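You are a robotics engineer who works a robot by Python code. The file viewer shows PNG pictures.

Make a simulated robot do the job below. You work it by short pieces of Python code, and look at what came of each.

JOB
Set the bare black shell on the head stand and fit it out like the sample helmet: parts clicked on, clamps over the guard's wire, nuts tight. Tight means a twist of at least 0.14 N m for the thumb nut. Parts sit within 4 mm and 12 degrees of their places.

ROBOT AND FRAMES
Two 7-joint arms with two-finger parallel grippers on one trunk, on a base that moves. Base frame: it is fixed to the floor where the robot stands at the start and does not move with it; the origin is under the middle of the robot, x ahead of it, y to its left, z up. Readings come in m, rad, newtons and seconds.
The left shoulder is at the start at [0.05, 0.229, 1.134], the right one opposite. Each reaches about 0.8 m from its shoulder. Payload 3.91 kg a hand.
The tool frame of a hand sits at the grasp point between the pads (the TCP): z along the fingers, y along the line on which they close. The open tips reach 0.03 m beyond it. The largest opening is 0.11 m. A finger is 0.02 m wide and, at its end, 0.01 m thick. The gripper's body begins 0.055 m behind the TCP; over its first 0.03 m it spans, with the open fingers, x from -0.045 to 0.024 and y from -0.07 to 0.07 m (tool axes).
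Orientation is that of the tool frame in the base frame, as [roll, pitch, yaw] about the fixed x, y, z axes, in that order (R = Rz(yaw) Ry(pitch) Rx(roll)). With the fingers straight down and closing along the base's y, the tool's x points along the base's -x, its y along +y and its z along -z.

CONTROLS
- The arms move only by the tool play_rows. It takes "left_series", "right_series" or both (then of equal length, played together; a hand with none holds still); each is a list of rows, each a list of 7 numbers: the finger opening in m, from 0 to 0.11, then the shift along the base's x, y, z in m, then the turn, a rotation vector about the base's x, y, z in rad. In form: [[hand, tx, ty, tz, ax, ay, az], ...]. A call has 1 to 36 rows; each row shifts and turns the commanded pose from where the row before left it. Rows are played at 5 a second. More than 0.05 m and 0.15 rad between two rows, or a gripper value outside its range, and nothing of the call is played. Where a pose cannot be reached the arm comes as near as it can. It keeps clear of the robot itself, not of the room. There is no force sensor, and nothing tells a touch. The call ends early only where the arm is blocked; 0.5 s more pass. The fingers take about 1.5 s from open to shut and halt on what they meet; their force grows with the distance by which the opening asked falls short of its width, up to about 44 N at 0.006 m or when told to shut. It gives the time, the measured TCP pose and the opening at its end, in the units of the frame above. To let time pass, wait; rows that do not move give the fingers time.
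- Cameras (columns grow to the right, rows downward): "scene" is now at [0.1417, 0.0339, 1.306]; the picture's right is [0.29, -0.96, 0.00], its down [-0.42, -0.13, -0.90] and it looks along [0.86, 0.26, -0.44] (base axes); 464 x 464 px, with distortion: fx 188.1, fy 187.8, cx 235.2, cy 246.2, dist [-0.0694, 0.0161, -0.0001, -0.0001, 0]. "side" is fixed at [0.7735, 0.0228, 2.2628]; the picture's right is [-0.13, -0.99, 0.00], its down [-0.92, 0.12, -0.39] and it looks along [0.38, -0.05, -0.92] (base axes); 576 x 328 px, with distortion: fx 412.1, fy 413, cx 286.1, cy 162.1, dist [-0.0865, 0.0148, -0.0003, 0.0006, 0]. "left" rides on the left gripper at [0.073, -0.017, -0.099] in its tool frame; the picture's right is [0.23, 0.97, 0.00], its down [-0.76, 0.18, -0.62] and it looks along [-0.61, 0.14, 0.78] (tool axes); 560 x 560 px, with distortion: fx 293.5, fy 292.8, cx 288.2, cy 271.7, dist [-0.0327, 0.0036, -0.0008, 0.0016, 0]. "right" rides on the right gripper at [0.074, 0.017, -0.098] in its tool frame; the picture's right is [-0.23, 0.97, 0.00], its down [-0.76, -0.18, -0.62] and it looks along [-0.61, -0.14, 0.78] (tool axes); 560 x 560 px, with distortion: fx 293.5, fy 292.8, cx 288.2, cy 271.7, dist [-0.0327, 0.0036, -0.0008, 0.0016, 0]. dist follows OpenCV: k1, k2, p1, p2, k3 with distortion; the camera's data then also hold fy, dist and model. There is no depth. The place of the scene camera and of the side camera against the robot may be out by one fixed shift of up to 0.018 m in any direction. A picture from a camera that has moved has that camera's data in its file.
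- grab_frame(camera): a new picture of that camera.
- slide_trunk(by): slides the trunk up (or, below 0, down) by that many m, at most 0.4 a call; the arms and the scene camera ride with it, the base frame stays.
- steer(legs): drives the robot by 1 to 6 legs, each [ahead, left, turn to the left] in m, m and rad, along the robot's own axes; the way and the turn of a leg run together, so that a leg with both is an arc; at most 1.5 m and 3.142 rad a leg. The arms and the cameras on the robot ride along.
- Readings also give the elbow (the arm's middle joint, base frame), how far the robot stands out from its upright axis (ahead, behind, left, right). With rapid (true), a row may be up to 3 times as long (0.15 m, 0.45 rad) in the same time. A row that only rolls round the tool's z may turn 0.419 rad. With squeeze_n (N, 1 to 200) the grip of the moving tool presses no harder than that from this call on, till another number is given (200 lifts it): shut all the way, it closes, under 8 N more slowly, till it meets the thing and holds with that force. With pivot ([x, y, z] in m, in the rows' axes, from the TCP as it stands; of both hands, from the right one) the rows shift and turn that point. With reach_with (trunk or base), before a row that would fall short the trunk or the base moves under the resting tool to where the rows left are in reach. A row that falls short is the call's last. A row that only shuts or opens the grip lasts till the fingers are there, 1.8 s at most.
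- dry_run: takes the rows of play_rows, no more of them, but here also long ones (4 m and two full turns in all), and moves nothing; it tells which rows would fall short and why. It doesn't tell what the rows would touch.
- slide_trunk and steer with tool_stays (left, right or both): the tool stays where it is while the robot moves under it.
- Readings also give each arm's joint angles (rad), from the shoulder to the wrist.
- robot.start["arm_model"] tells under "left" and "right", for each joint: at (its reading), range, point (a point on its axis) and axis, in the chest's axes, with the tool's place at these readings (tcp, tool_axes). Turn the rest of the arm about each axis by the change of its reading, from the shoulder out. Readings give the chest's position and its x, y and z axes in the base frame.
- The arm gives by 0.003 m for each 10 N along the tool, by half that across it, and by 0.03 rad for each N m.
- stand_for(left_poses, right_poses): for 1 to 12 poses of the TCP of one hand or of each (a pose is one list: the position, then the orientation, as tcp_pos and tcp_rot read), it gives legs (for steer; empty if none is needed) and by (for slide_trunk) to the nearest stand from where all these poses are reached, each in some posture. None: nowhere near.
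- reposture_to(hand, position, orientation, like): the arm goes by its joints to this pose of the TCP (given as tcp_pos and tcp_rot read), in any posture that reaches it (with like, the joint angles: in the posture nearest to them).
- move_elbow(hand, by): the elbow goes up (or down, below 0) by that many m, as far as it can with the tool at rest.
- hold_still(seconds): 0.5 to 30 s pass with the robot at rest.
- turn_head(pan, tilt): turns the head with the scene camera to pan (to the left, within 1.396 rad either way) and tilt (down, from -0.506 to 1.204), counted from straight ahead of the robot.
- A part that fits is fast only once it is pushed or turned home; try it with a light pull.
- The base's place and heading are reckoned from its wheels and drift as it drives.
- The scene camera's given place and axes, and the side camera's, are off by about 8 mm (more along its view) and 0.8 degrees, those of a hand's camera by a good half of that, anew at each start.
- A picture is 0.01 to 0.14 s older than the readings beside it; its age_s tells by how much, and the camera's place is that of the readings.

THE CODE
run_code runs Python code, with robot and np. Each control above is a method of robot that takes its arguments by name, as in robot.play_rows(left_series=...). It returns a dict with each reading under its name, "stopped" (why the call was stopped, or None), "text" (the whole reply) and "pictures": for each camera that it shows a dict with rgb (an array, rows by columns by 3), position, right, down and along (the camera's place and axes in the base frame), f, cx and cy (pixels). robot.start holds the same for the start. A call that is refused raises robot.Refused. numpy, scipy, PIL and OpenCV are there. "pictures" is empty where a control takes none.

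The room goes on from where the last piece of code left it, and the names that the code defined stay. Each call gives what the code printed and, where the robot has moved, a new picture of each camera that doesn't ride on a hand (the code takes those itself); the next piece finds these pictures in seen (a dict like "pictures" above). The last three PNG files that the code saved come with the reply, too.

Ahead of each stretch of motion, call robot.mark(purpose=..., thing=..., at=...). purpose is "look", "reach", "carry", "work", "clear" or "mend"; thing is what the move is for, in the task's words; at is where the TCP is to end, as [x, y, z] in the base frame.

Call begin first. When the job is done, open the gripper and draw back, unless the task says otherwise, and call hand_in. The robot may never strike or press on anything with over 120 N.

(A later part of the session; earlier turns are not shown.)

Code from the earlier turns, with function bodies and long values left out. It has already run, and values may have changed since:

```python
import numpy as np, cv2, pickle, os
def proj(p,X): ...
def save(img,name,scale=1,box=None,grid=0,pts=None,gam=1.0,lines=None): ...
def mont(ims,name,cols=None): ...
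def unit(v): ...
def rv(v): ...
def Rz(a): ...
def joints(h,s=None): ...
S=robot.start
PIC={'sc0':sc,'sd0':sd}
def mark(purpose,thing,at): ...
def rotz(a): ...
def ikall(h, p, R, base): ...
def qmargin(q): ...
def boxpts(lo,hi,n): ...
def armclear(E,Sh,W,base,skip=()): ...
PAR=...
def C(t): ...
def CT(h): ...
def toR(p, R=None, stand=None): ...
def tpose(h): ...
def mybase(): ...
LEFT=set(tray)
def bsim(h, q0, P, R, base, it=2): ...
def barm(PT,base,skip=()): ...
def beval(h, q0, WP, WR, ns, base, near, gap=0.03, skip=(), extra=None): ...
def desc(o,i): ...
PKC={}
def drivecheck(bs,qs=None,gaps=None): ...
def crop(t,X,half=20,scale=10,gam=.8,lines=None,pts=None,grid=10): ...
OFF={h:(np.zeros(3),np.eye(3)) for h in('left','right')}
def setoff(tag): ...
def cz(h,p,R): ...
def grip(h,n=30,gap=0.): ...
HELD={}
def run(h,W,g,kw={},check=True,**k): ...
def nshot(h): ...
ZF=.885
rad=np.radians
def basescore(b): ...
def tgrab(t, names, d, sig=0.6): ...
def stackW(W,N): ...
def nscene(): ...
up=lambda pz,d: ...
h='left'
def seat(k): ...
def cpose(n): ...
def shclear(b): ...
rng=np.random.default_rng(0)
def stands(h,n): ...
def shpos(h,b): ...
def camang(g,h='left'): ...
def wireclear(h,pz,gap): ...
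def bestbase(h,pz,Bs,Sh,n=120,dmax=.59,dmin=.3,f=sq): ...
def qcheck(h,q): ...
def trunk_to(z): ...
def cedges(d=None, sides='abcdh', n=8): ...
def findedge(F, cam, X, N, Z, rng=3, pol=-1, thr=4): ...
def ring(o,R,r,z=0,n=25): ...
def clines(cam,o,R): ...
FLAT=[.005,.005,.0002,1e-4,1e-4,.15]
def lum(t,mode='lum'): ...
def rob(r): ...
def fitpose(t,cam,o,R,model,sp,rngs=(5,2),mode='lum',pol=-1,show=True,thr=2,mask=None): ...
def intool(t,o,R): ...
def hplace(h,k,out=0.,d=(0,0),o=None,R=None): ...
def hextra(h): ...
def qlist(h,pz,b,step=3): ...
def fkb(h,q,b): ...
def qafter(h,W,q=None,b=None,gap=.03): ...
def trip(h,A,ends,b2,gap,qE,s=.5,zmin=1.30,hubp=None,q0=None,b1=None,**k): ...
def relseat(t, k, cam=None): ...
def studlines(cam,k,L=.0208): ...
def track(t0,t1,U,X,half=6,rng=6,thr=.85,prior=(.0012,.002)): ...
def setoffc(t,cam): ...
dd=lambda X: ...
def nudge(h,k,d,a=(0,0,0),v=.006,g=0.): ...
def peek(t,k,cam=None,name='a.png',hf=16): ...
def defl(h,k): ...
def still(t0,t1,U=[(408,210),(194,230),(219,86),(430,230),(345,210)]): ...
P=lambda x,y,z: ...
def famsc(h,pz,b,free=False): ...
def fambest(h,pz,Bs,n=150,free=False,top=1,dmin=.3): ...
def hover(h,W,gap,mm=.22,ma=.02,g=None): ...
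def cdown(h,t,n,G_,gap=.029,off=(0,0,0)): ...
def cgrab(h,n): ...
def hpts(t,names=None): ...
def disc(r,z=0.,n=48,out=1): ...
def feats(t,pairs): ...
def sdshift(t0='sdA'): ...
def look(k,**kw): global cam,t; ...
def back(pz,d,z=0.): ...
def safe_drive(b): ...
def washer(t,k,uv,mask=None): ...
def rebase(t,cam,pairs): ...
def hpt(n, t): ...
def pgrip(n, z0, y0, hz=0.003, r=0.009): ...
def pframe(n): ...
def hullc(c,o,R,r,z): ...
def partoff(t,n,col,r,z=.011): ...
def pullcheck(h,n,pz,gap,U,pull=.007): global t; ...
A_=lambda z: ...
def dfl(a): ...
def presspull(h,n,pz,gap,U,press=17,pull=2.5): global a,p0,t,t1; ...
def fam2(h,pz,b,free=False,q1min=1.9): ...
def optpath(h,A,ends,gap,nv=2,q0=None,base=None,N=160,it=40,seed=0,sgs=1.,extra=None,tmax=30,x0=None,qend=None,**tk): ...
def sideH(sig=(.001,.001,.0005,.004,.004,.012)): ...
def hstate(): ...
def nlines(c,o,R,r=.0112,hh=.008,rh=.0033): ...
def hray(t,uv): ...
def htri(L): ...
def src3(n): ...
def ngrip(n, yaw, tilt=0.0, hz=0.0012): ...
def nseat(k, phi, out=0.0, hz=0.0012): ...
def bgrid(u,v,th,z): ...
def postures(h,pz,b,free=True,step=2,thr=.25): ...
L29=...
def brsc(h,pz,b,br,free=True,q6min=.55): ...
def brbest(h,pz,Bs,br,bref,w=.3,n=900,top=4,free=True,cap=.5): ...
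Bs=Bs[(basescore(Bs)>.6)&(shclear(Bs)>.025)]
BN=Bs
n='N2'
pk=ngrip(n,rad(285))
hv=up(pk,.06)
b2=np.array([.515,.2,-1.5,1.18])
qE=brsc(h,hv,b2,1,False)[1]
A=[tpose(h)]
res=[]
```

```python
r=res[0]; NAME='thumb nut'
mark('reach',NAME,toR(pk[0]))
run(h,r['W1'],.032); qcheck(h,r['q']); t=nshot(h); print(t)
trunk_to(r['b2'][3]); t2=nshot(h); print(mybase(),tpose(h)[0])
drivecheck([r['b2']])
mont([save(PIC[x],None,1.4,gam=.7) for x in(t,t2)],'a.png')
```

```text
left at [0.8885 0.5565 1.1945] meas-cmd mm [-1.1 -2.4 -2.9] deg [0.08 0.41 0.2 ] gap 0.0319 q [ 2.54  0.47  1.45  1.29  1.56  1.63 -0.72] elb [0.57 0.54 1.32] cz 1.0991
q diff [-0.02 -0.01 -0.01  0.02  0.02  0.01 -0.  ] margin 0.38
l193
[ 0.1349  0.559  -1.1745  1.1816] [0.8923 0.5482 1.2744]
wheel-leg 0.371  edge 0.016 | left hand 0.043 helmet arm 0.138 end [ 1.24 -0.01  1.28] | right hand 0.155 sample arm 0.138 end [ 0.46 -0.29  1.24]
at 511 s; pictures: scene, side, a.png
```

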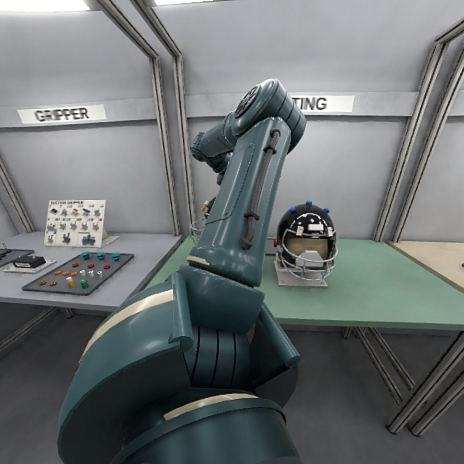

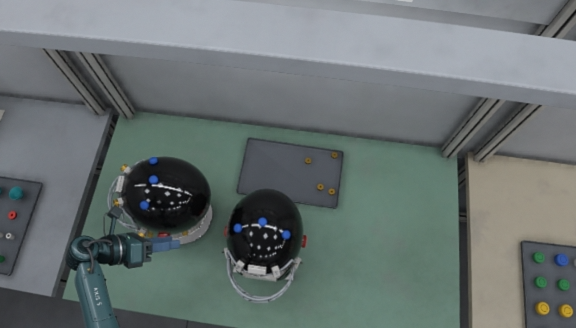

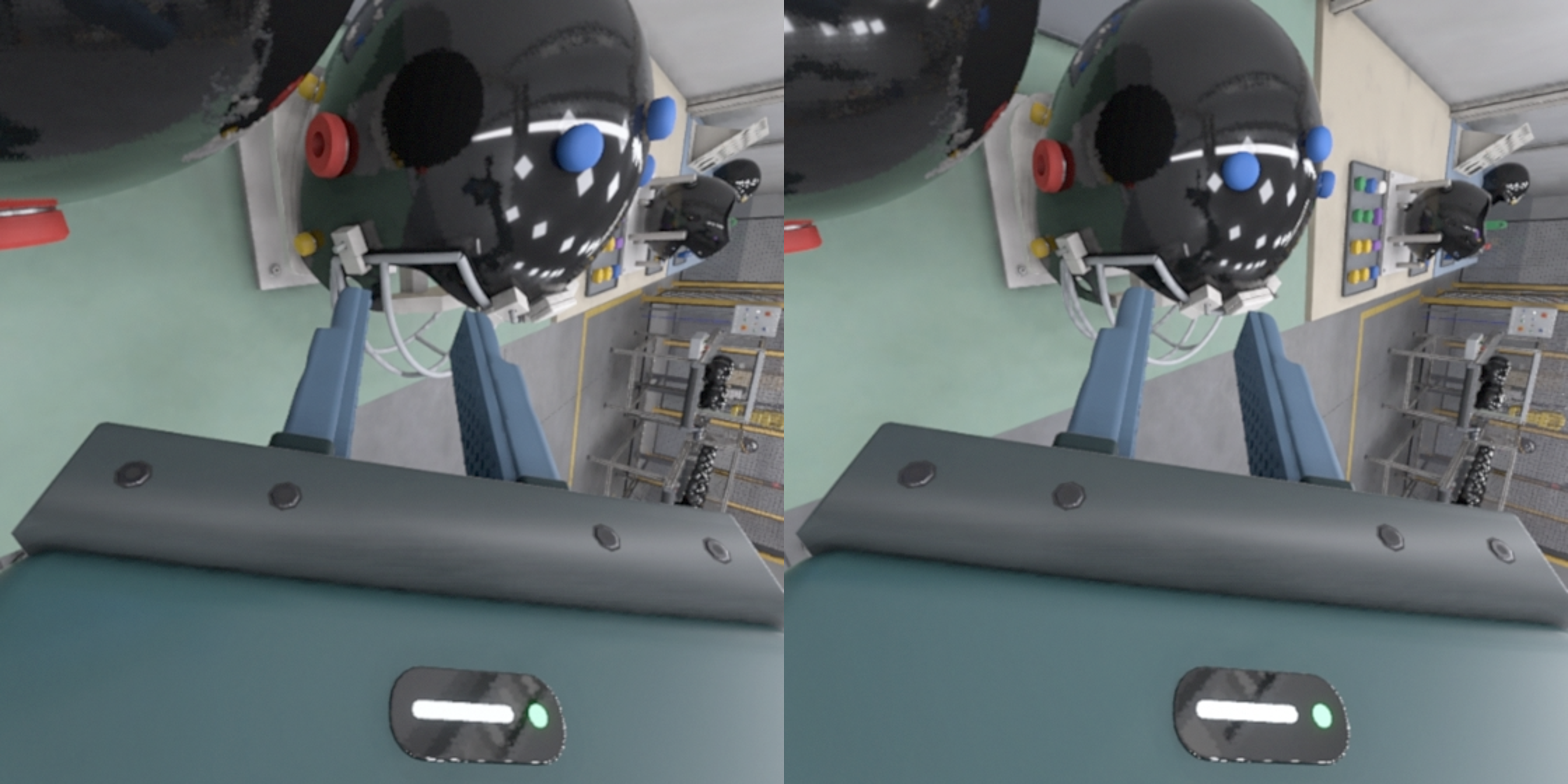

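```python
k='bS-'; c=C('l193'); o,G=seat(k)
mont([crop('l193',proj(c,o),35,11,.7,grid=0),crop('l193',proj(c,o),35,11,.7,lines=clines(c,o,G)+studlines(c,k),grid=0)],'a.png')
```

```text
at 511 s; pictures: a.png
```

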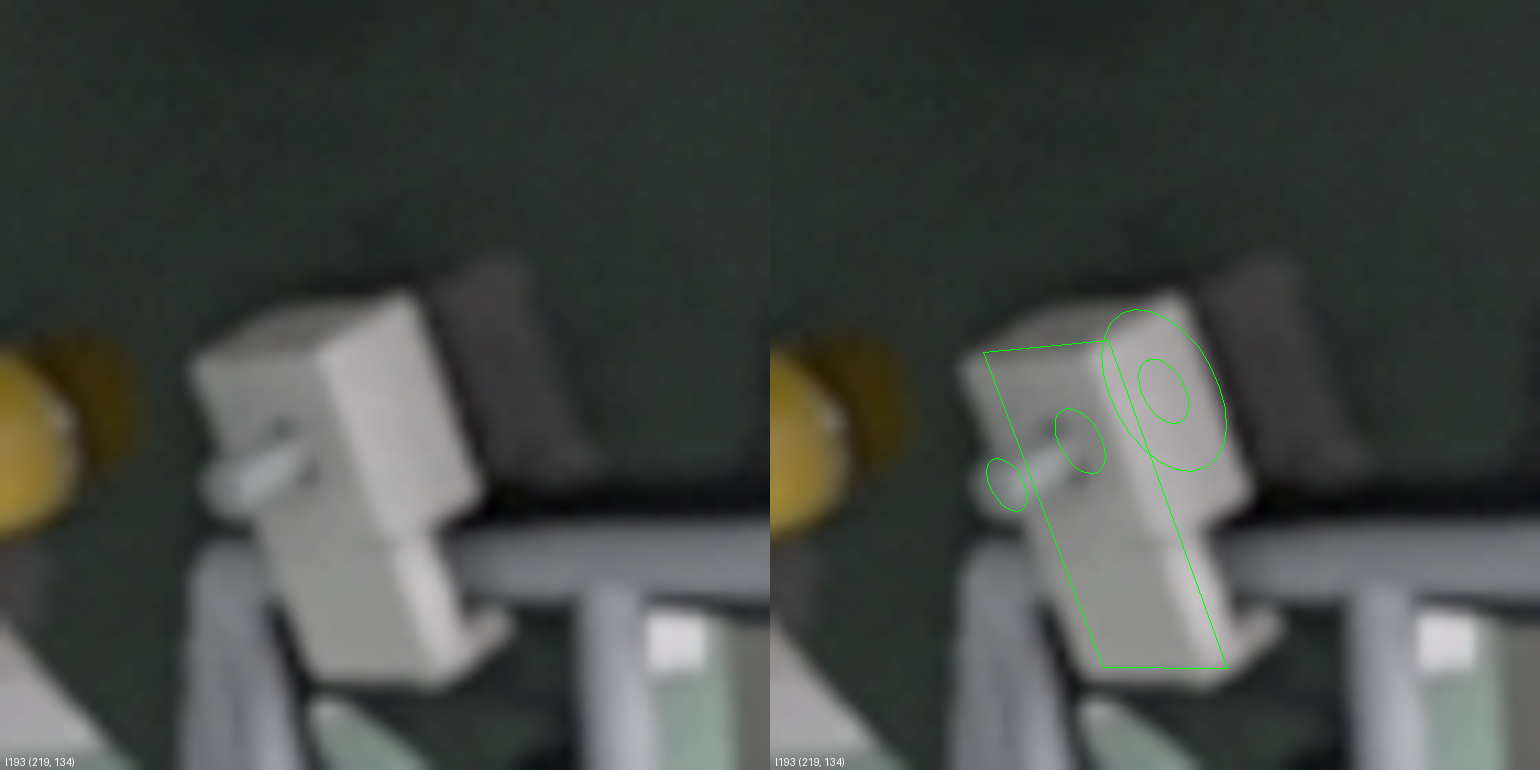

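```python
b2=r['b2'].copy(); b2[0]=.516
t=safe_drive(b2); ts=nscene()
c=C(t); pts=np.array([proj(c,PAR['p',x]) for x in sorted(LEFT)]); print(pts.round(1))
save(PIC[t],'a.png',2,gam=.8,pts=pts,grid=40)
```

```text
drive clearance 0.038
legs [[ 0.42   0.288 -0.288]] base [ 0.52    0.2171 -1.4792  1.1804] stand 24 t 514.0
l195
[[-189.6  169.2]
 [-341.4  259.7]
 [-113.1  312.7]
 [ -52.4  298.2]]
at 514 s; pictures: scene, side, a.png
```

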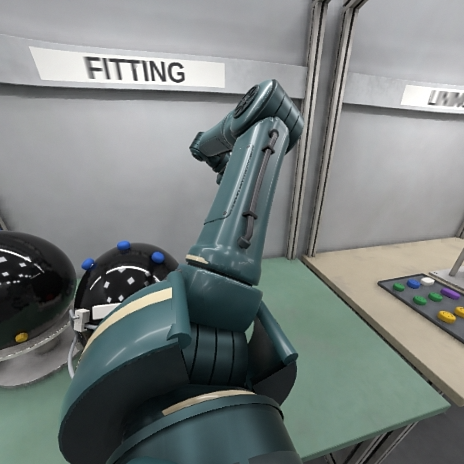

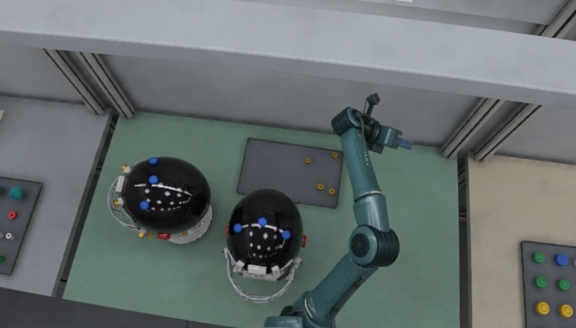

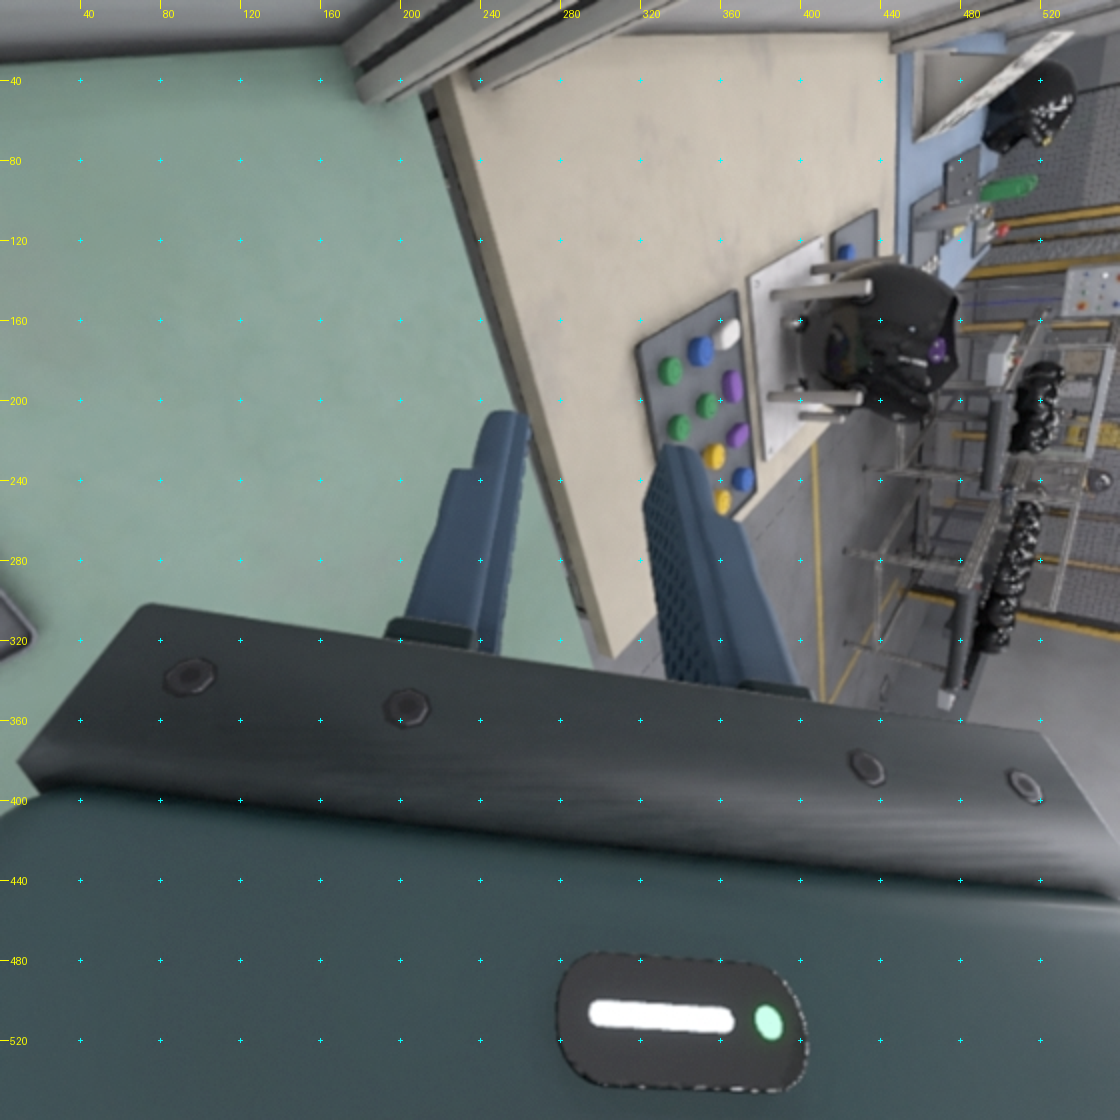

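```python
hv=up(pk,.05)
W,q,s=optpath(h,[tpose(h)],[hv,pk],.032,nv=1,it=30,tmax=20)
print(s,q.round(2))
t=hover(h,W[:-1],.032)
c=C(t); pts=np.array([proj(c,PAR['p',x]) for x in sorted(LEFT)]); print(pts.round(1))
save(PIC[t],'a.png',2,gam=.8,pts=pts,grid=40)
```

```text
1.00 m 1.33 arm 1.69 self 6.54 body 2.37 fing 4.08 err 1.49 el 1.46 rows 10 q [ 1.89  1.2   1.91  0.84  1.03  1.2  -1.74]
1.0 [ 1.89  1.2   1.91  0.84  1.03  1.2  -1.74]
1 m 0.36 arm 0.107 self 6.45 err 1.5 [ 2.34  0.81  1.52  1.06  1.33  1.61 -1.21] {}
2 m 0.41 arm 0.055 self 7.86 err 1.5 [ 2.01  1.14  1.69  0.87  1.09  1.31 -1.76] {}
left at [1.3098 0.2333 0.9658] meas-cmd mm [-0.7  0.9 -0.4] deg [-0.24  0.03 -0.01] gap 0.0319 q [ 2.02  1.13  1.69  0.89  1.08  1.3  -1.77] elb [1.04 0.12 1.23] cz 1.1807
q diff [ 0.01 -0.01  0.    0.02 -0.01 -0.01 -0.01] margin 0.71
l196
[[323.5 -22.8]
 [292.6 191.9]
 [466.3 186.1]
 [538.  134.4]]
at 517 s; pictures: scene, side, a.png
```

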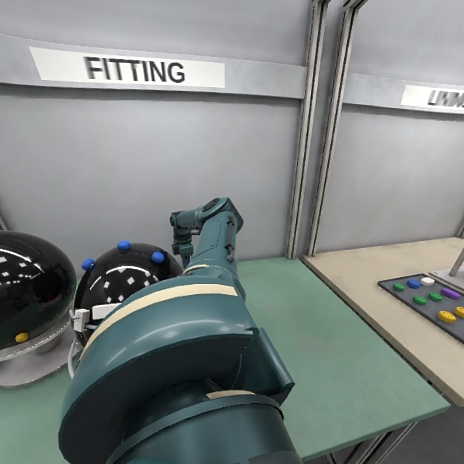

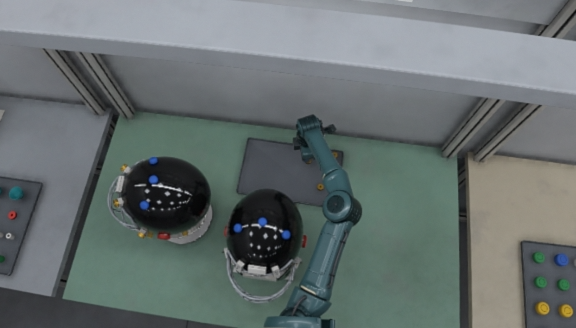

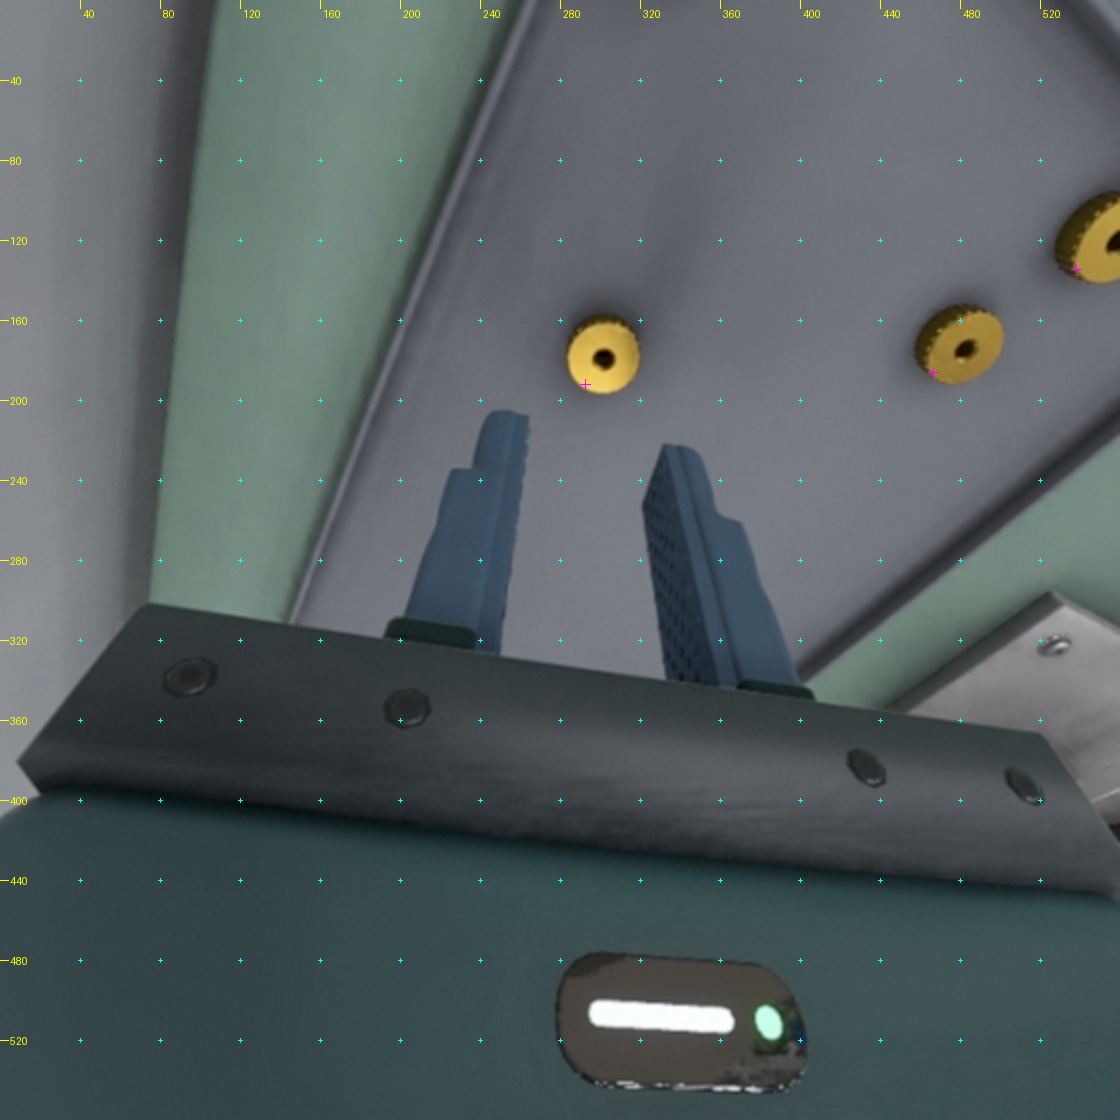

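```python
tgrab(t,['N2','N3'],np.array([11,-14]))
L29+='''
NR=.01056; NH=.008
def nfit(t,n,sp=FLAT):
    o=np.r_[PAR['p',n][:2],ZF]; return fitpose(t,C(t),o,np.eye(3),disc(NR,NH),[sp[0],sp[1],sp[2],1e-4,1e-4,1e-4],mode='yel2')
'''
exec(L29)
o,R,U=nfit(t,'N2'); c=C(t)
mont([crop(t,proj(c,o),35,11,.8,grid=0),crop(t,proj(c,o),35,11,.8,lines=nlines(c,o,R),grid=0)],'a.png'); print(o)
```

```text
N2 [  8.6 -14.7] N3 [ 13.2 -14.5] l196 2 rms 0.14 worst N3 [0.1 0.1] | nuis [-0.   0.2 -0.1] [-0.01  0.    0.01]
base [ 0.5205  0.2238 -1.4748  1.1807] sd [1.8 4.  5.5]
l196 n 48/48 res 0.15 d mm [-0.15 -0.02 -0.08] deg [ 0. -0.  0.] sd [0.05 0.07 0.18 0.01 0.01 0.01]
[1.3203 0.2247 0.8849]
at 517 s; pictures: a.png
```

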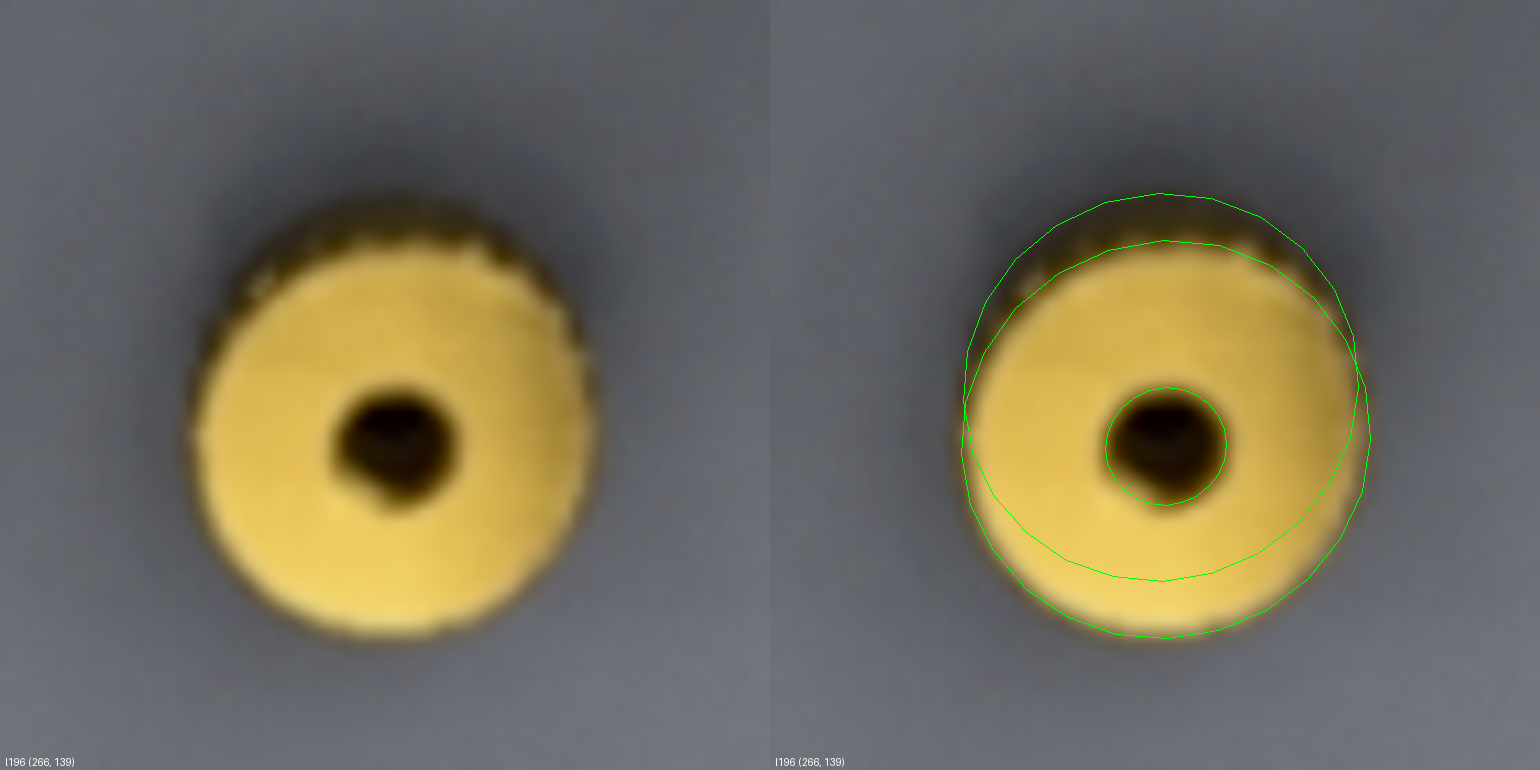

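```python
L29+='''
def ndown(h,t,n,yaw,tilt=0.,gap=.032,hz=.0012):
    global pk
    o,R,U=nfit(t,n); setoff(t); pk=ngrip(n,yaw,tilt,hz); pk=(pk[0]+np.r_[(o-PAR['p',n])[:2],0],pk[1])
    run(h,[tpose(h),cz(h,*up(pk,.018)),cz(h,*pk)],gap,v=.015)
    t=nshot(h); o,R,U=fitpose(t,C(t),o,R,disc(NR,NH),[.004,.004,.001,1e-4,1e-4,1e-4],mode='yel2',mask=nofinger(gap))
    c,F=intool(t,o,R); print('nut in tool',(c*1e3).round(2),'axis',F[:,2].round(3)); HELD[h]=(c,F)
    mont([crop(t,proj(C(t),o),60,6.5,.8,grid=0),crop(t,proj(C(t),o),60,6.5,.8,lines=nlines(C(t),o,R),grid=0)],'a.png'); return t
def nofinger(gap,h='left',m=1.5):
    Ps=[cv2.convexHull(proj(CT(h),boxpts([-.0102,gap/2,-.03],[.0102,gap/2+.0105,.03],(2,2,2))*[1,s,1]).astype(np.float32)) for s in(1,-1)]
    return lambda U:np.array([all(cv2.pointPolygonTest(P,(float(u[0]),float(u[1])),True)<-m for P in Ps) for u in U])
'''
exec(L29)
t=ndown(h,t,'N2',rad(285))
```

```text
l196 n 48/48 res 0.15 d mm [-0.15 -0.02 -0.08] deg [ 0. -0.  0.] sd [0.05 0.07 0.18 0.01 0.01 0.01]
offset cmd-true mm [ 0.6 -0.8  0. ] deg [ 0.24 -0.06 -0.01]
left at [1.3099 0.2202 0.9165] meas-cmd mm [-0.6 -0.7  0.3] deg [ 0.09 -0.07 -0.16] gap 0.0319 q [ 1.9   1.17  1.92  0.86  1.01  1.18 -1.73] elb [1.04 0.13 1.21] cz 1.1807
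l197 n 48/48 res 0.16 d mm [ 0.69 -0.63  0.27] deg [ 0. -0.  0.] sd [0.08 0.14 0.25 0.01 0.01 0.01]
nut in tool [ 0.61  0.38 31.14] axis [-0.005 -0.004 -1.   ]
at 518 s; pictures: scene, side, a.png
```

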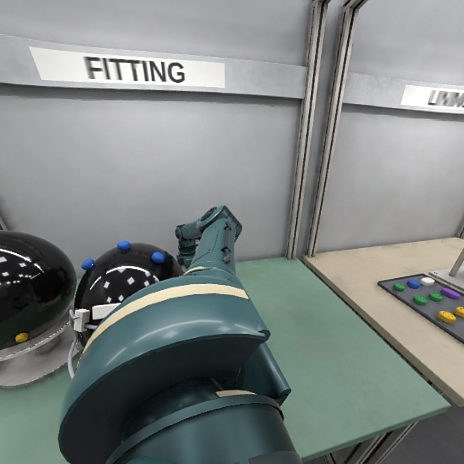

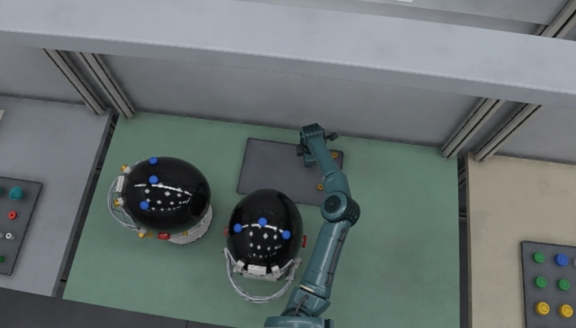

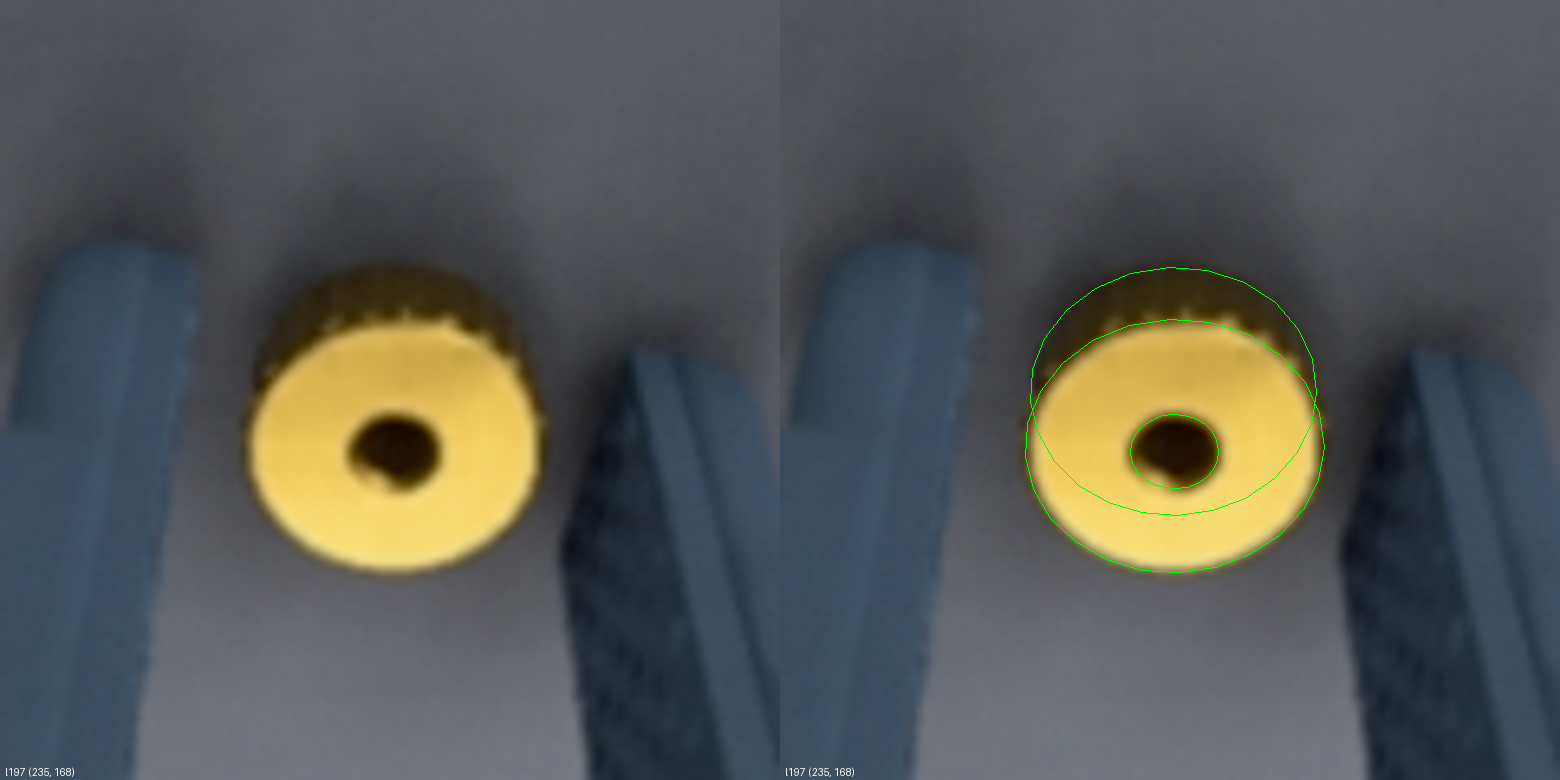

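```python
L29+='''
def ngrab(h,n,N=25):
    grip(h,N); g=S[h+'_finger_gap']; print('gap',g); t=nshot(h); c,F=HELD[h]; c=c*[1,0,1]; z=unit(F[:,2]*[1,0,1]); y=np.array([0,1.,0]); F=np.c_[np.cross(y,z),y,z]
    c1,F1,U=fitpose(t,CT(h),c,F,disc(NR,NH),[.002,.002,.0005,.005,.005,1e-4],mode='yel2',mask=nofinger(g)); print((c1*1e3).round(2),F1[:,2].round(3)); HELD[h]=(c1,F1); LEFT.discard(n); PKC.clear()
    mont([crop(t,proj(CT(h),c1),50,7.5,.8,grid=0),crop(t,proj(CT(h),c1),50,7.5,.8,lines=nlines(CT(h),c1,F1),pts=U,grid=0)],'a.png'); return t
'''
exec(L29)
t=ngrab(h,'N2')
```

```text
gap 0.021
l198 n 28/48 res 0.23 d mm [-0.45 -0.03  0.22] deg [-0.3 -0.1 -0. ] sd [0.23 0.09 0.35 0.27 0.25 0.01]
[ 1.07 -0.03 30.92] [-0.002  0.005 -1.   ]
at 520 s; pictures: scene, side, a.png
```

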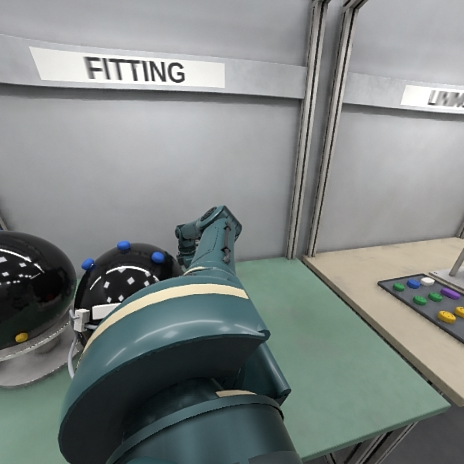

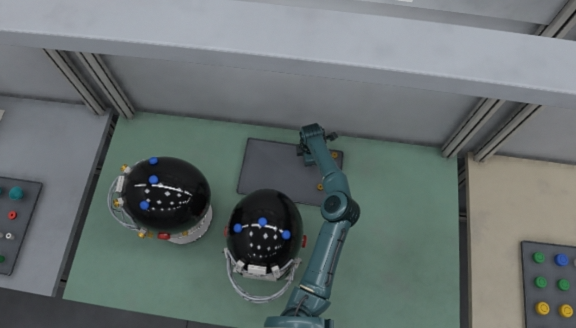

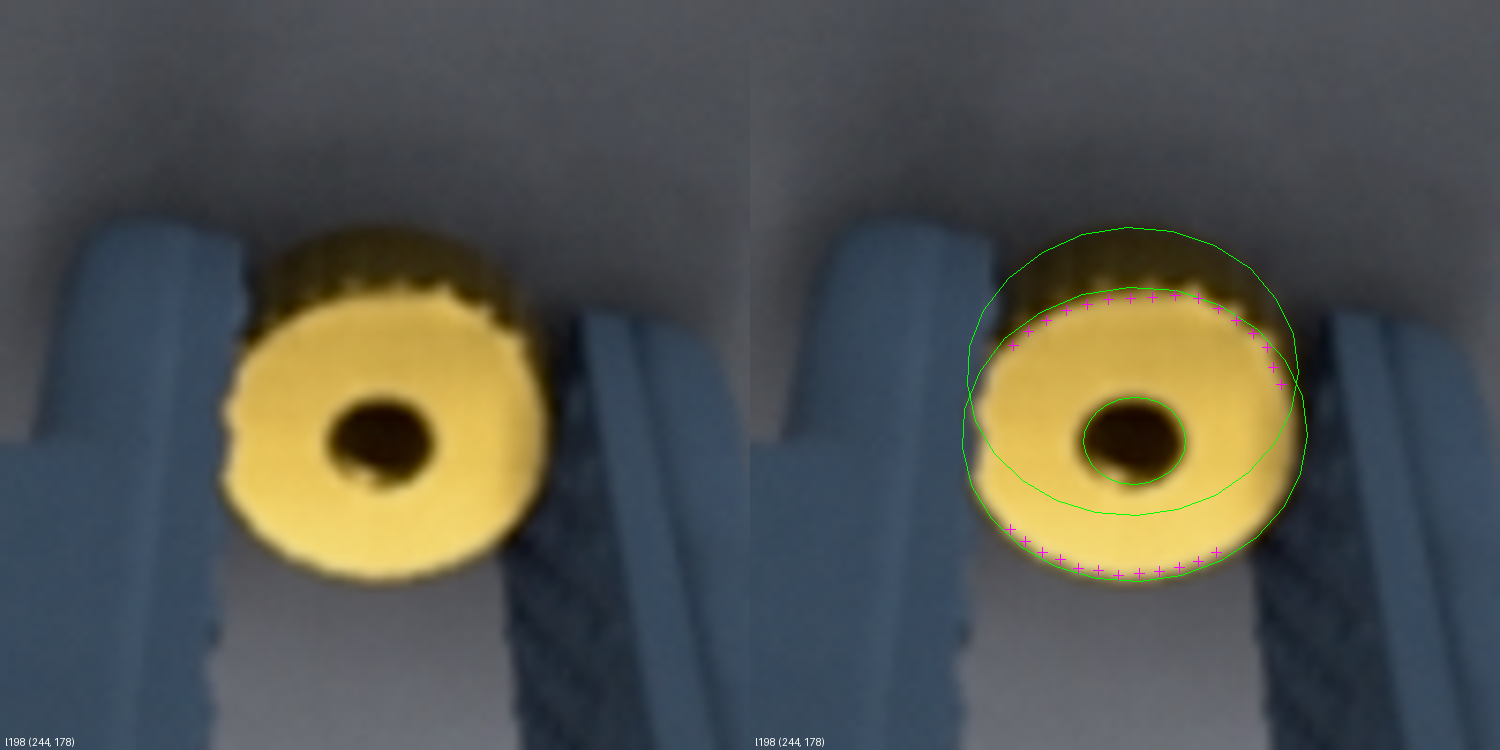

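```python
L29+='''
def nplace(k,phi,out=0.,d=(0,0)):
    # the held nut's underside at 'out' over the clamp's top
    c,F=HELD[h]; o,G=seat(k); R=G@np.diag([-1.,1,-1])@Rz(phi); R=R@rv(np.cross(F[:,2],[0,0,-1.])); return o+G@np.array([d[0],d[1],.0113+out])-R@c,R
def nextra(): c,F=HELD[h]; return np.r_[c+F[:,2]*.004,.011][None]
'''
exec(L29); open('lib29.py','w').write(L29)
HELD[h]=(np.array([.0009,0,.031]),np.diag([-1.,1,-1]))
OFF[h]=(np.zeros(3),np.eye(3))
k='bT-'; PH=rad(-25); b2=np.array([.11,.41,-1.5,1.18]); ends=[nplace(k,PH,.06),nplace(k,PH,.0)]
sc_,qE=brsc(h,ends[0],b2,1,False); print(sc_,qE)
A=[tpose(h),up(tpose(h),.03)]
res=[]
for s_,sd in[(.4,0),(.6,1)]:
    r=trip(h,A,ends,b2,.021,qE,s=s_,seed=sd,it=45,tmax=50,extra=nextra()); res.append(r); print(r['s'],r['q'].round(2),r['qe'].round(2))
```

```text
0.4824736295224825 [ 2.4588  0.6339  1.1055  2.0132  2.0543  1.5247 -1.4961]
cem 45 its best 0.819
m 1.31 arm 1.73 self 6.48 body 3.12 fing 3.65 err 1.49 el 1.52 rows 9 q [ 2.57  0.54  0.93  1.54  1.56  1.62 -1.31]
m 1.31 arm 5.52 self 6.32 body 5.37 fing 1.34 err 1.50 el 3.49 rows 5 q [ 2.59  0.56  1.21  2.09  2.01  1.41 -1.67]
[1. 1. 1. 1. 1.] b2 [ 0.169  0.367 -1.435  1.18 ] drive 0.39 hub [1.238 0.216 1.285] -> [0.886 0.388 1.284]
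1.0 [ 2.57  0.54  0.93  1.54  1.56  1.62 -1.31] [ 2.59  0.56  1.21  2.09  2.01  1.41 -1.67]
cem 45 its best 0.820
m 1.30 arm 1.73 self 6.56 body 3.06 fing 3.65 err 1.49 el 1.52 rows 9 q [ 2.57  0.56  0.93  1.52  1.58  1.62 -1.31]
m 1.30 arm 5.52 self 6.28 body 5.77 fing 1.34 err 1.50 el 3.68 rows 4 q [ 2.58  0.56  1.22  2.09  2.01  1.42 -1.67]
[1. 1. 1. 1. 1.] b2 [ 0.17   0.356 -1.412  1.18 ] drive 0.39 hub [1.245 0.215 1.285] -> [0.893 0.393 1.284]
1.0 [ 2.57  0.56  0.93  1.52  1.58  1.62 -1.31] [ 2.58  0.56  1.22  2.09  2.01  1.42 -1.67]
at 520 s; pictures: none, as the robot has not moved
```

```python
PH=rad(-75); b2=np.array([.14,.38,-1.45,1.18]); ends=[nplace(k,PH,.06),nplace(k,PH,.0)]
sc_,qE=brsc(h,ends[0],b2,1,False); print(sc_,qE)
res=[]
for s_,sd in[(.5,0),(.65,1)]:
    r=trip(h,A,ends,b2,.021,qE,s=s_,seed=sd,it=45,tmax=50,extra=nextra(),wd=.1); res.append(r); print(r['s'],r['q'].round(2),r['qe'].round(2))
def rollsim(h,pz,q0,b,ang,n=16):
    W=[(pz[0],pz[1]@Rz(a)) for a in np.linspace(0,ang,n)]; WP,WR=stackW(W,1); s,o=beval(h,q0,WP,WR,[3]*(n-1),np.array(b),[0],.028); print('roll',desc(o,0),'dq',(o['Q'][0,-1]-q0).round(2)); return o['Q'][0,-1]
for r in res: rollsim(h,ends[1],r['qe'],r['b2'],5.3)
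```

```text
0.3936015528245578 [ 2.4579  0.6088  1.0724  2.0962  2.0095  1.6135 -0.6897]
cem 45 its best 0.853
m 1.31 arm 1.73 self 6.60 body 2.67 fing 3.65 err 1.49 el 1.52 rows 10 q [ 2.56  0.57  1.    1.46  1.52  1.61 -1.  ]
m 1.30 arm 5.52 self 6.07 body 5.81 fing 1.34 err 1.50 el 3.41 rows 8 q [ 2.57  0.47  1.33  2.11  1.93  1.46 -0.86]
[1. 1. 1. 1. 1.] b2 [ 0.194  0.275 -1.191  1.18 ] drive 0.40 hub [1.251 0.192 1.271] -> [0.904 0.449 1.27 ]
1.0 [ 2.56  0.57  1.    1.46  1.52  1.61 -1.  ] [ 2.57  0.47  1.33  2.11  1.93  1.46 -0.86]
cem 45 its best 0.855
m 1.30 arm 1.73 self 6.49 body 2.29 fing 3.65 err 1.50 el 1.52 rows 12 q [ 2.58  0.54  1.06  1.46  1.55  1.61 -0.73]
m 1.30 arm 5.52 self 6.00 body 5.33 fing 1.34 err 1.50 el 3.45 rows 5 q [ 2.56  0.46  1.36  2.1   1.92  1.47 -0.87]
[1. 1. 1. 1. 1.] b2 [ 0.197  0.259 -1.142  1.18 ] drive 0.41 hub [1.253 0.165 1.275] -> [0.908 0.443 1.275]
1.0 [ 2.58  0.54  1.06  1.46  1.55  1.61 -0.73] [ 2.56  0.46  1.36  2.1   1.92  1.47 -0.87]
roll m 0.00 arm 2.40 self 4.53 body 9.43 fing 3.74 err -26.30 el 4.61 rows 39 q [-0.63  0.39  0.95  2.41  2.86  0.98 -3.  ] dq [-3.2  -0.09 -0.39  0.3   0.94 -0.48 -2.13]
roll m 0.00 arm 2.35 self 4.62 body 9.43 fing 3.74 err -26.54 el 4.59 rows 39 q [-0.63  0.41  0.91  2.41  2.86  0.97 -3.  ] dq [-3.19 -0.04 -0.45  0.31  0.94 -0.49 -2.13]
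at 520 s; pictures: none, as the robot has not moved
```

```python
PH=rad(92); b2=np.array([.16,.37,-1.44,1.18]); ends=[nplace(k,PH,.06),nplace(k,PH,.0)]
sc_,qE=brsc(h,ends[0],b2,1,True); print(sc_,qE)
res=[]
for s_,sd in[(.5,0),(.65,1)]:
    r=trip(h,A,ends,b2,.021,qE,s=s_,seed=sd,it=45,tmax=50,extra=nextra(),wd=.1,m=1.1); res.append(r); print(r['s'],r['q'].round(2),r['qe'].round(2))
for r in res: rollsim(h,ends[1],r['qe'],r['b2'],5.3)
```

```text
0.36891993052532035 [2.5843 0.5503 1.034  2.1444 1.9169 1.5575 2.5941]
cem 45 its best 0.721
m 1.11 arm 1.73 self 6.52 body 1.23 fing 3.65 err 1.50 el 1.52 rows 20 q [2.52 0.55 1.11 1.34 1.53 1.67 0.63]
m 1.10 arm 5.52 self 6.05 body 4.91 fing 1.34 err 1.50 el 2.85 rows 20 q [2.56 0.45 1.34 2.15 1.85 1.55 2.43]
[1. 1. 1. 1. 1.] b2 [ 0.234  0.214 -1.05   1.18 ] drive 0.39 hub [1.258 0.124 1.28 ] -> [0.947 0.427 1.28 ]
1.0 [2.52 0.55 1.11 1.34 1.53 1.67 0.63] [2.56 0.45 1.34 2.15 1.85 1.55 2.43]
cem 45 its best 0.719
m 1.10 arm 1.73 self 6.37 body 1.06 fing 3.65 err 1.50 el 1.52 rows 26 q [2.44 0.52 1.14 1.31 1.59 1.63 1.52]
m 1.11 arm 5.52 self 5.91 body 3.87 fing 1.34 err 1.50 el 2.99 rows 15 q [2.57 0.48 1.3  2.14 1.88 1.54 2.46]
[1. 1. 1. 1. 1.] b2 [ 0.22   0.24  -1.131  1.18 ] drive 0.39 hub [1.267 0.089 1.286] -> [0.968 0.365 1.285]
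1.0 [2.44 0.52 1.14 1.31 1.59 1.63 1.52] [2.57 0.48 1.3  2.14 1.88 1.54 2.46]
roll m 0.01 arm 5.52 self 6.09 body 9.37 fing 3.75 err 1.50 el 4.74 rows 39 q [ 2.03  0.56  1.32  2.15  2.15  2.01 -2.66] dq [-0.53  0.12 -0.02 -0.    0.3   0.45 -5.09]
roll m 0.00 arm 5.52 self 6.25 body 9.37 fing 3.75 err 1.50 el 4.72 rows 39 q [ 2.    0.62  1.3   2.14  2.2   2.01 -2.61] dq [-0.57  0.14  0.   -0.    0.33  0.47 -5.06]
at 520 s; pictures: none, as the robot has not moved
```

```python
L29+='''
def rollscore(h,k,Q0,Bs,R0s,ang=5.3,T=19):
    p=nseat(k,0)[0]; P=np.tile(p,(len(Q0),T,1)); R=R0s[:,None]@rotz(np.linspace(0,ang,T))[None]; Q,E,PT=bsim(h,Q0,P,R,Bs); ac,sc=barm(PT,Bs,())
    m=qmargin(Q)[...,:6].min((1,2)); return np.minimum(np.minimum(m,ac.min(1)*10),np.minimum(sc.min(1)*10+.15,np.abs(Q[...,5]).min(1))),Q
def rollbest(h,k,Bs,br,bref,w=.25,n=700,top=5,q7=2.6,ang=5.3,phi=None,cap=.45):
    pz=nseat(k,0 if phi is None else phi); Sh=shpos(h,Bs); d=np.linalg.norm(Sh-(pz[0]-.19*pz[1][:,2]),axis=1); i=np.flatnonzero((d<.585)&(d>.28)); i=i[rng.permutation(len(i))[:n]]; Q0=[];Bc=[];Ph=[]
    for b in Bs[i]:
        r=ikall(h,*pz,b)
        if r is None: continue
        q=r[0][br]; ok=(qmargin(q)[:,:6].min(1)>.25)&(q[:,0]>.9)&(q[:,2]>.6)&(q[:,1]<1.7)
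        for x in q[ok]:
            x=x.copy(); ph=phi
            if phi is None: ph=x[6]-q7; x[6]=q7
            elif x[6]<ang-2.75: continue
            Q0.append(x); Bc.append(b); Ph.append(ph)
    Q0=np.array(Q0); Bc=np.array(Bc); Ph=np.array(Ph); R0s=nseat(k,0)[1]@rotz(Ph); s,Q=rollscore(h,k,Q0,Bc,R0s,ang)
    c=np.minimum(s,cap)-w*(np.linalg.norm(Bc[:,:2]-bref[:2],axis=1)+.25*np.abs(Bc[:,2]-bref[2])+.5*np.abs(Bc[:,3]-bref[3])); out=[]
    for j in np.argsort(-c)[:top]: print('  br%d %.2f'%(br,s[j]),'b',Bc[j].round(2),'phi %.0f'%(np.degrees(Ph[j])%360),Q0[j].round(2),'->',Q[j,-1].round(2)); out.append((Bc[j],Ph[j],Q0[j]))
    return out
'''
exec(L29)
for kk in ['bT-','bT+','bS+']:
    print(kk)
    for br in(1,0): _=rollbest(h,kk,BN,br,mybase(),n=1500,top=4)
```

```text
bT-
  br1 0.46 b [ 0.05  0.53 -1.1   1.1 ] phi 126 [2.48 0.18 2.06 1.5  1.79 0.61 2.6 ] -> [ 1.7   0.11  1.25  1.5   2.41  1.32 -2.22]
  br1 0.46 b [ 0.05  0.65 -1.3   1.1 ] phi 136 [2.46 0.25 2.04 1.42 1.71 0.46 2.6 ] -> [ 1.76  0.18  1.31  1.42  2.27  1.12 -2.3 ]
  br1 0.46 b [ 0.11  0.77 -1.5   1.1 ] phi 147 [2.32 0.15 1.86 1.49 1.78 0.48 2.6 ] -> [ 1.46  0.27  1.01  1.49  2.4   1.25 -2.14]
  br1 0.42 b [ 0.05  0.05 -1.1   1.26] phi 111 [2.46 1.35 1.19 0.86 2.2  1.5  2.6 ] -> [ 1.94  1.37  1.45  0.86  2.44  1.58 -2.62]
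  br0 0.47 b [ 0.11  0.53 -1.3   1.26] phi 280 [ 2.07  0.27  1.89  1.95 -0.63 -1.08  2.6 ] -> [ 0.13  0.57  1.02  1.95  0.39 -1.4  -0.78]
  br0 0.47 b [ 0.11  0.53 -1.3   1.26] phi 286 [ 1.97  0.24  1.84  1.95 -0.6  -1.14  2.6 ] -> [ 0.02  0.63  1.01  1.95  0.44 -1.36 -0.78]
  br0 0.47 b [ 0.11  0.53 -1.3   1.26] phi 274 [ 2.18  0.3   1.94  1.95 -0.65 -1.01  2.6 ] -> [ 0.24  0.52  1.04  1.95  0.33 -1.44 -0.78]
  br0 0.47 b [ 0.11  0.53 -1.3   1.26] phi 315 [ 1.43  0.17  1.56  1.95 -0.39 -1.4   2.6 ] -> [-0.53  0.88  1.05  1.95  0.61 -1.11 -0.84]
bT+
  br1 0.46 b [ 0.23  0.41 -1.5   1.1 ] phi 206 [1.23 0.13 0.81 2.05 1.57 1.35 2.6 ] -> [ 1.24  0.13  0.81  2.05  1.56  1.34 -2.7 ]
  br1 0.45 b [ 0.17  0.35 -1.5   1.18] phi 196 [1.66 0.06 1.42 2.07 1.6  0.58 2.6 ] -> [ 1.41  0.12  1.27  2.07  1.73  0.84 -2.66]
  br1 0.45 b [ 0.17  0.35 -1.5   1.18] phi 196 [1.55 0.08 1.36 2.07 1.66 0.69 2.6 ] -> [ 1.11  0.23  1.13  2.07  1.87  1.16 -2.59]
  br1 0.45 b [ 0.17  0.35 -1.5   1.18] phi 198 [1.45 0.11 1.3  2.07 1.71 0.8  2.6 ] -> [ 0.88  0.35  1.03  2.07  1.99  1.4  -2.51]
  br0 0.46 b [ 0.23  0.41 -1.5   1.1 ] phi 26 [ 1.23  0.13  0.81  2.05 -1.57 -1.35  2.6 ] -> [ 1.24  0.13  0.81  2.05 -1.58 -1.34 -2.7 ]
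  br0 0.45 b [ 0.17  0.35 -1.5   1.18] phi 16 [ 1.66  0.06  1.42  2.07 -1.54 -0.58  2.6 ] -> [ 1.41  0.12  1.27  2.07 -1.41 -0.84 -2.66]
  br0 0.45 b [ 0.17  0.35 -1.5   1.18] phi 16 [ 1.55  0.08  1.36  2.07 -1.48 -0.69  2.6 ] -> [ 1.11  0.23  1.13  2.07 -1.28 -1.16 -2.59]
  br0 0.45 b [ 0.17  0.35 -1.5   1.18] phi 18 [ 1.45  0.11  1.3   2.07 -1.43 -0.8   2.6 ] -> [ 0.88  0.35  1.03  2.07 -1.16 -1.4  -2.51]
bS+
  br1 0.50 b [ 0.29  0.17 -1.5   1.1 ] phi 189 [1.14 0.11 1.55 2.02 0.67 0.65 2.6 ] -> [ 2.18  0.37  2.05  2.02 -1.17  0.99 -1.23]
  br1 0.45 b [ 0.29  0.17 -1.5   1.1 ] phi 222 [ 1.47  0.13  1.73  2.02 -0.01  0.54  2.6 ] -> [ 2.38  0.48  2.11  2.02 -1.34  1.2  -1.72]
  br1 0.49 b [ 0.29  0.17 -1.5   1.1 ] phi 198 [1.25 0.11 1.61 2.02 0.47 0.59 2.6 ] -> [ 2.25  0.41  2.08  2.02 -1.24  1.07 -1.36]
  br1 0.47 b [ 0.29  0.17 -1.5   1.1 ] phi 209 [1.36 0.12 1.67 2.02 0.24 0.55 2.6 ] -> [ 2.32  0.44  2.1   2.02 -1.29  1.14 -1.53]
  br0 0.49 b [ 0.29  0.17 -1.7   1.18] phi 98 [ 1.77  0.66  2.07  1.94  2.15 -0.71  2.6 ] -> [ 2.36  0.88  2.    1.94  1.69 -1.17 -2.49]
  br0 0.49 b [ 0.29  0.17 -1.7   1.18] phi 92 [ 1.65  0.61  2.07  1.94  2.3  -0.62  2.6 ] -> [ 2.33  0.87  2.01  1.94  1.71 -1.15 -2.39]
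  br0 0.50 b [ 0.29  0.17 -1.7   1.18] phi 106 [ 2.01  0.76  2.07  1.94  1.91 -0.9   2.6 ] -> [ 2.42  0.9   1.99  1.94  1.66 -1.21 -2.62]
  br0 0.49 b [ 0.29  0.17 -1.7   1.18] phi 103 [ 1.89  0.71  2.08  1.94  2.02 -0.8   2.6 ] -> [ 2.39  0.89  2.    1.94  1.68 -1.19 -2.57]
at 520 s; pictures: none, as the robot has not moved
```

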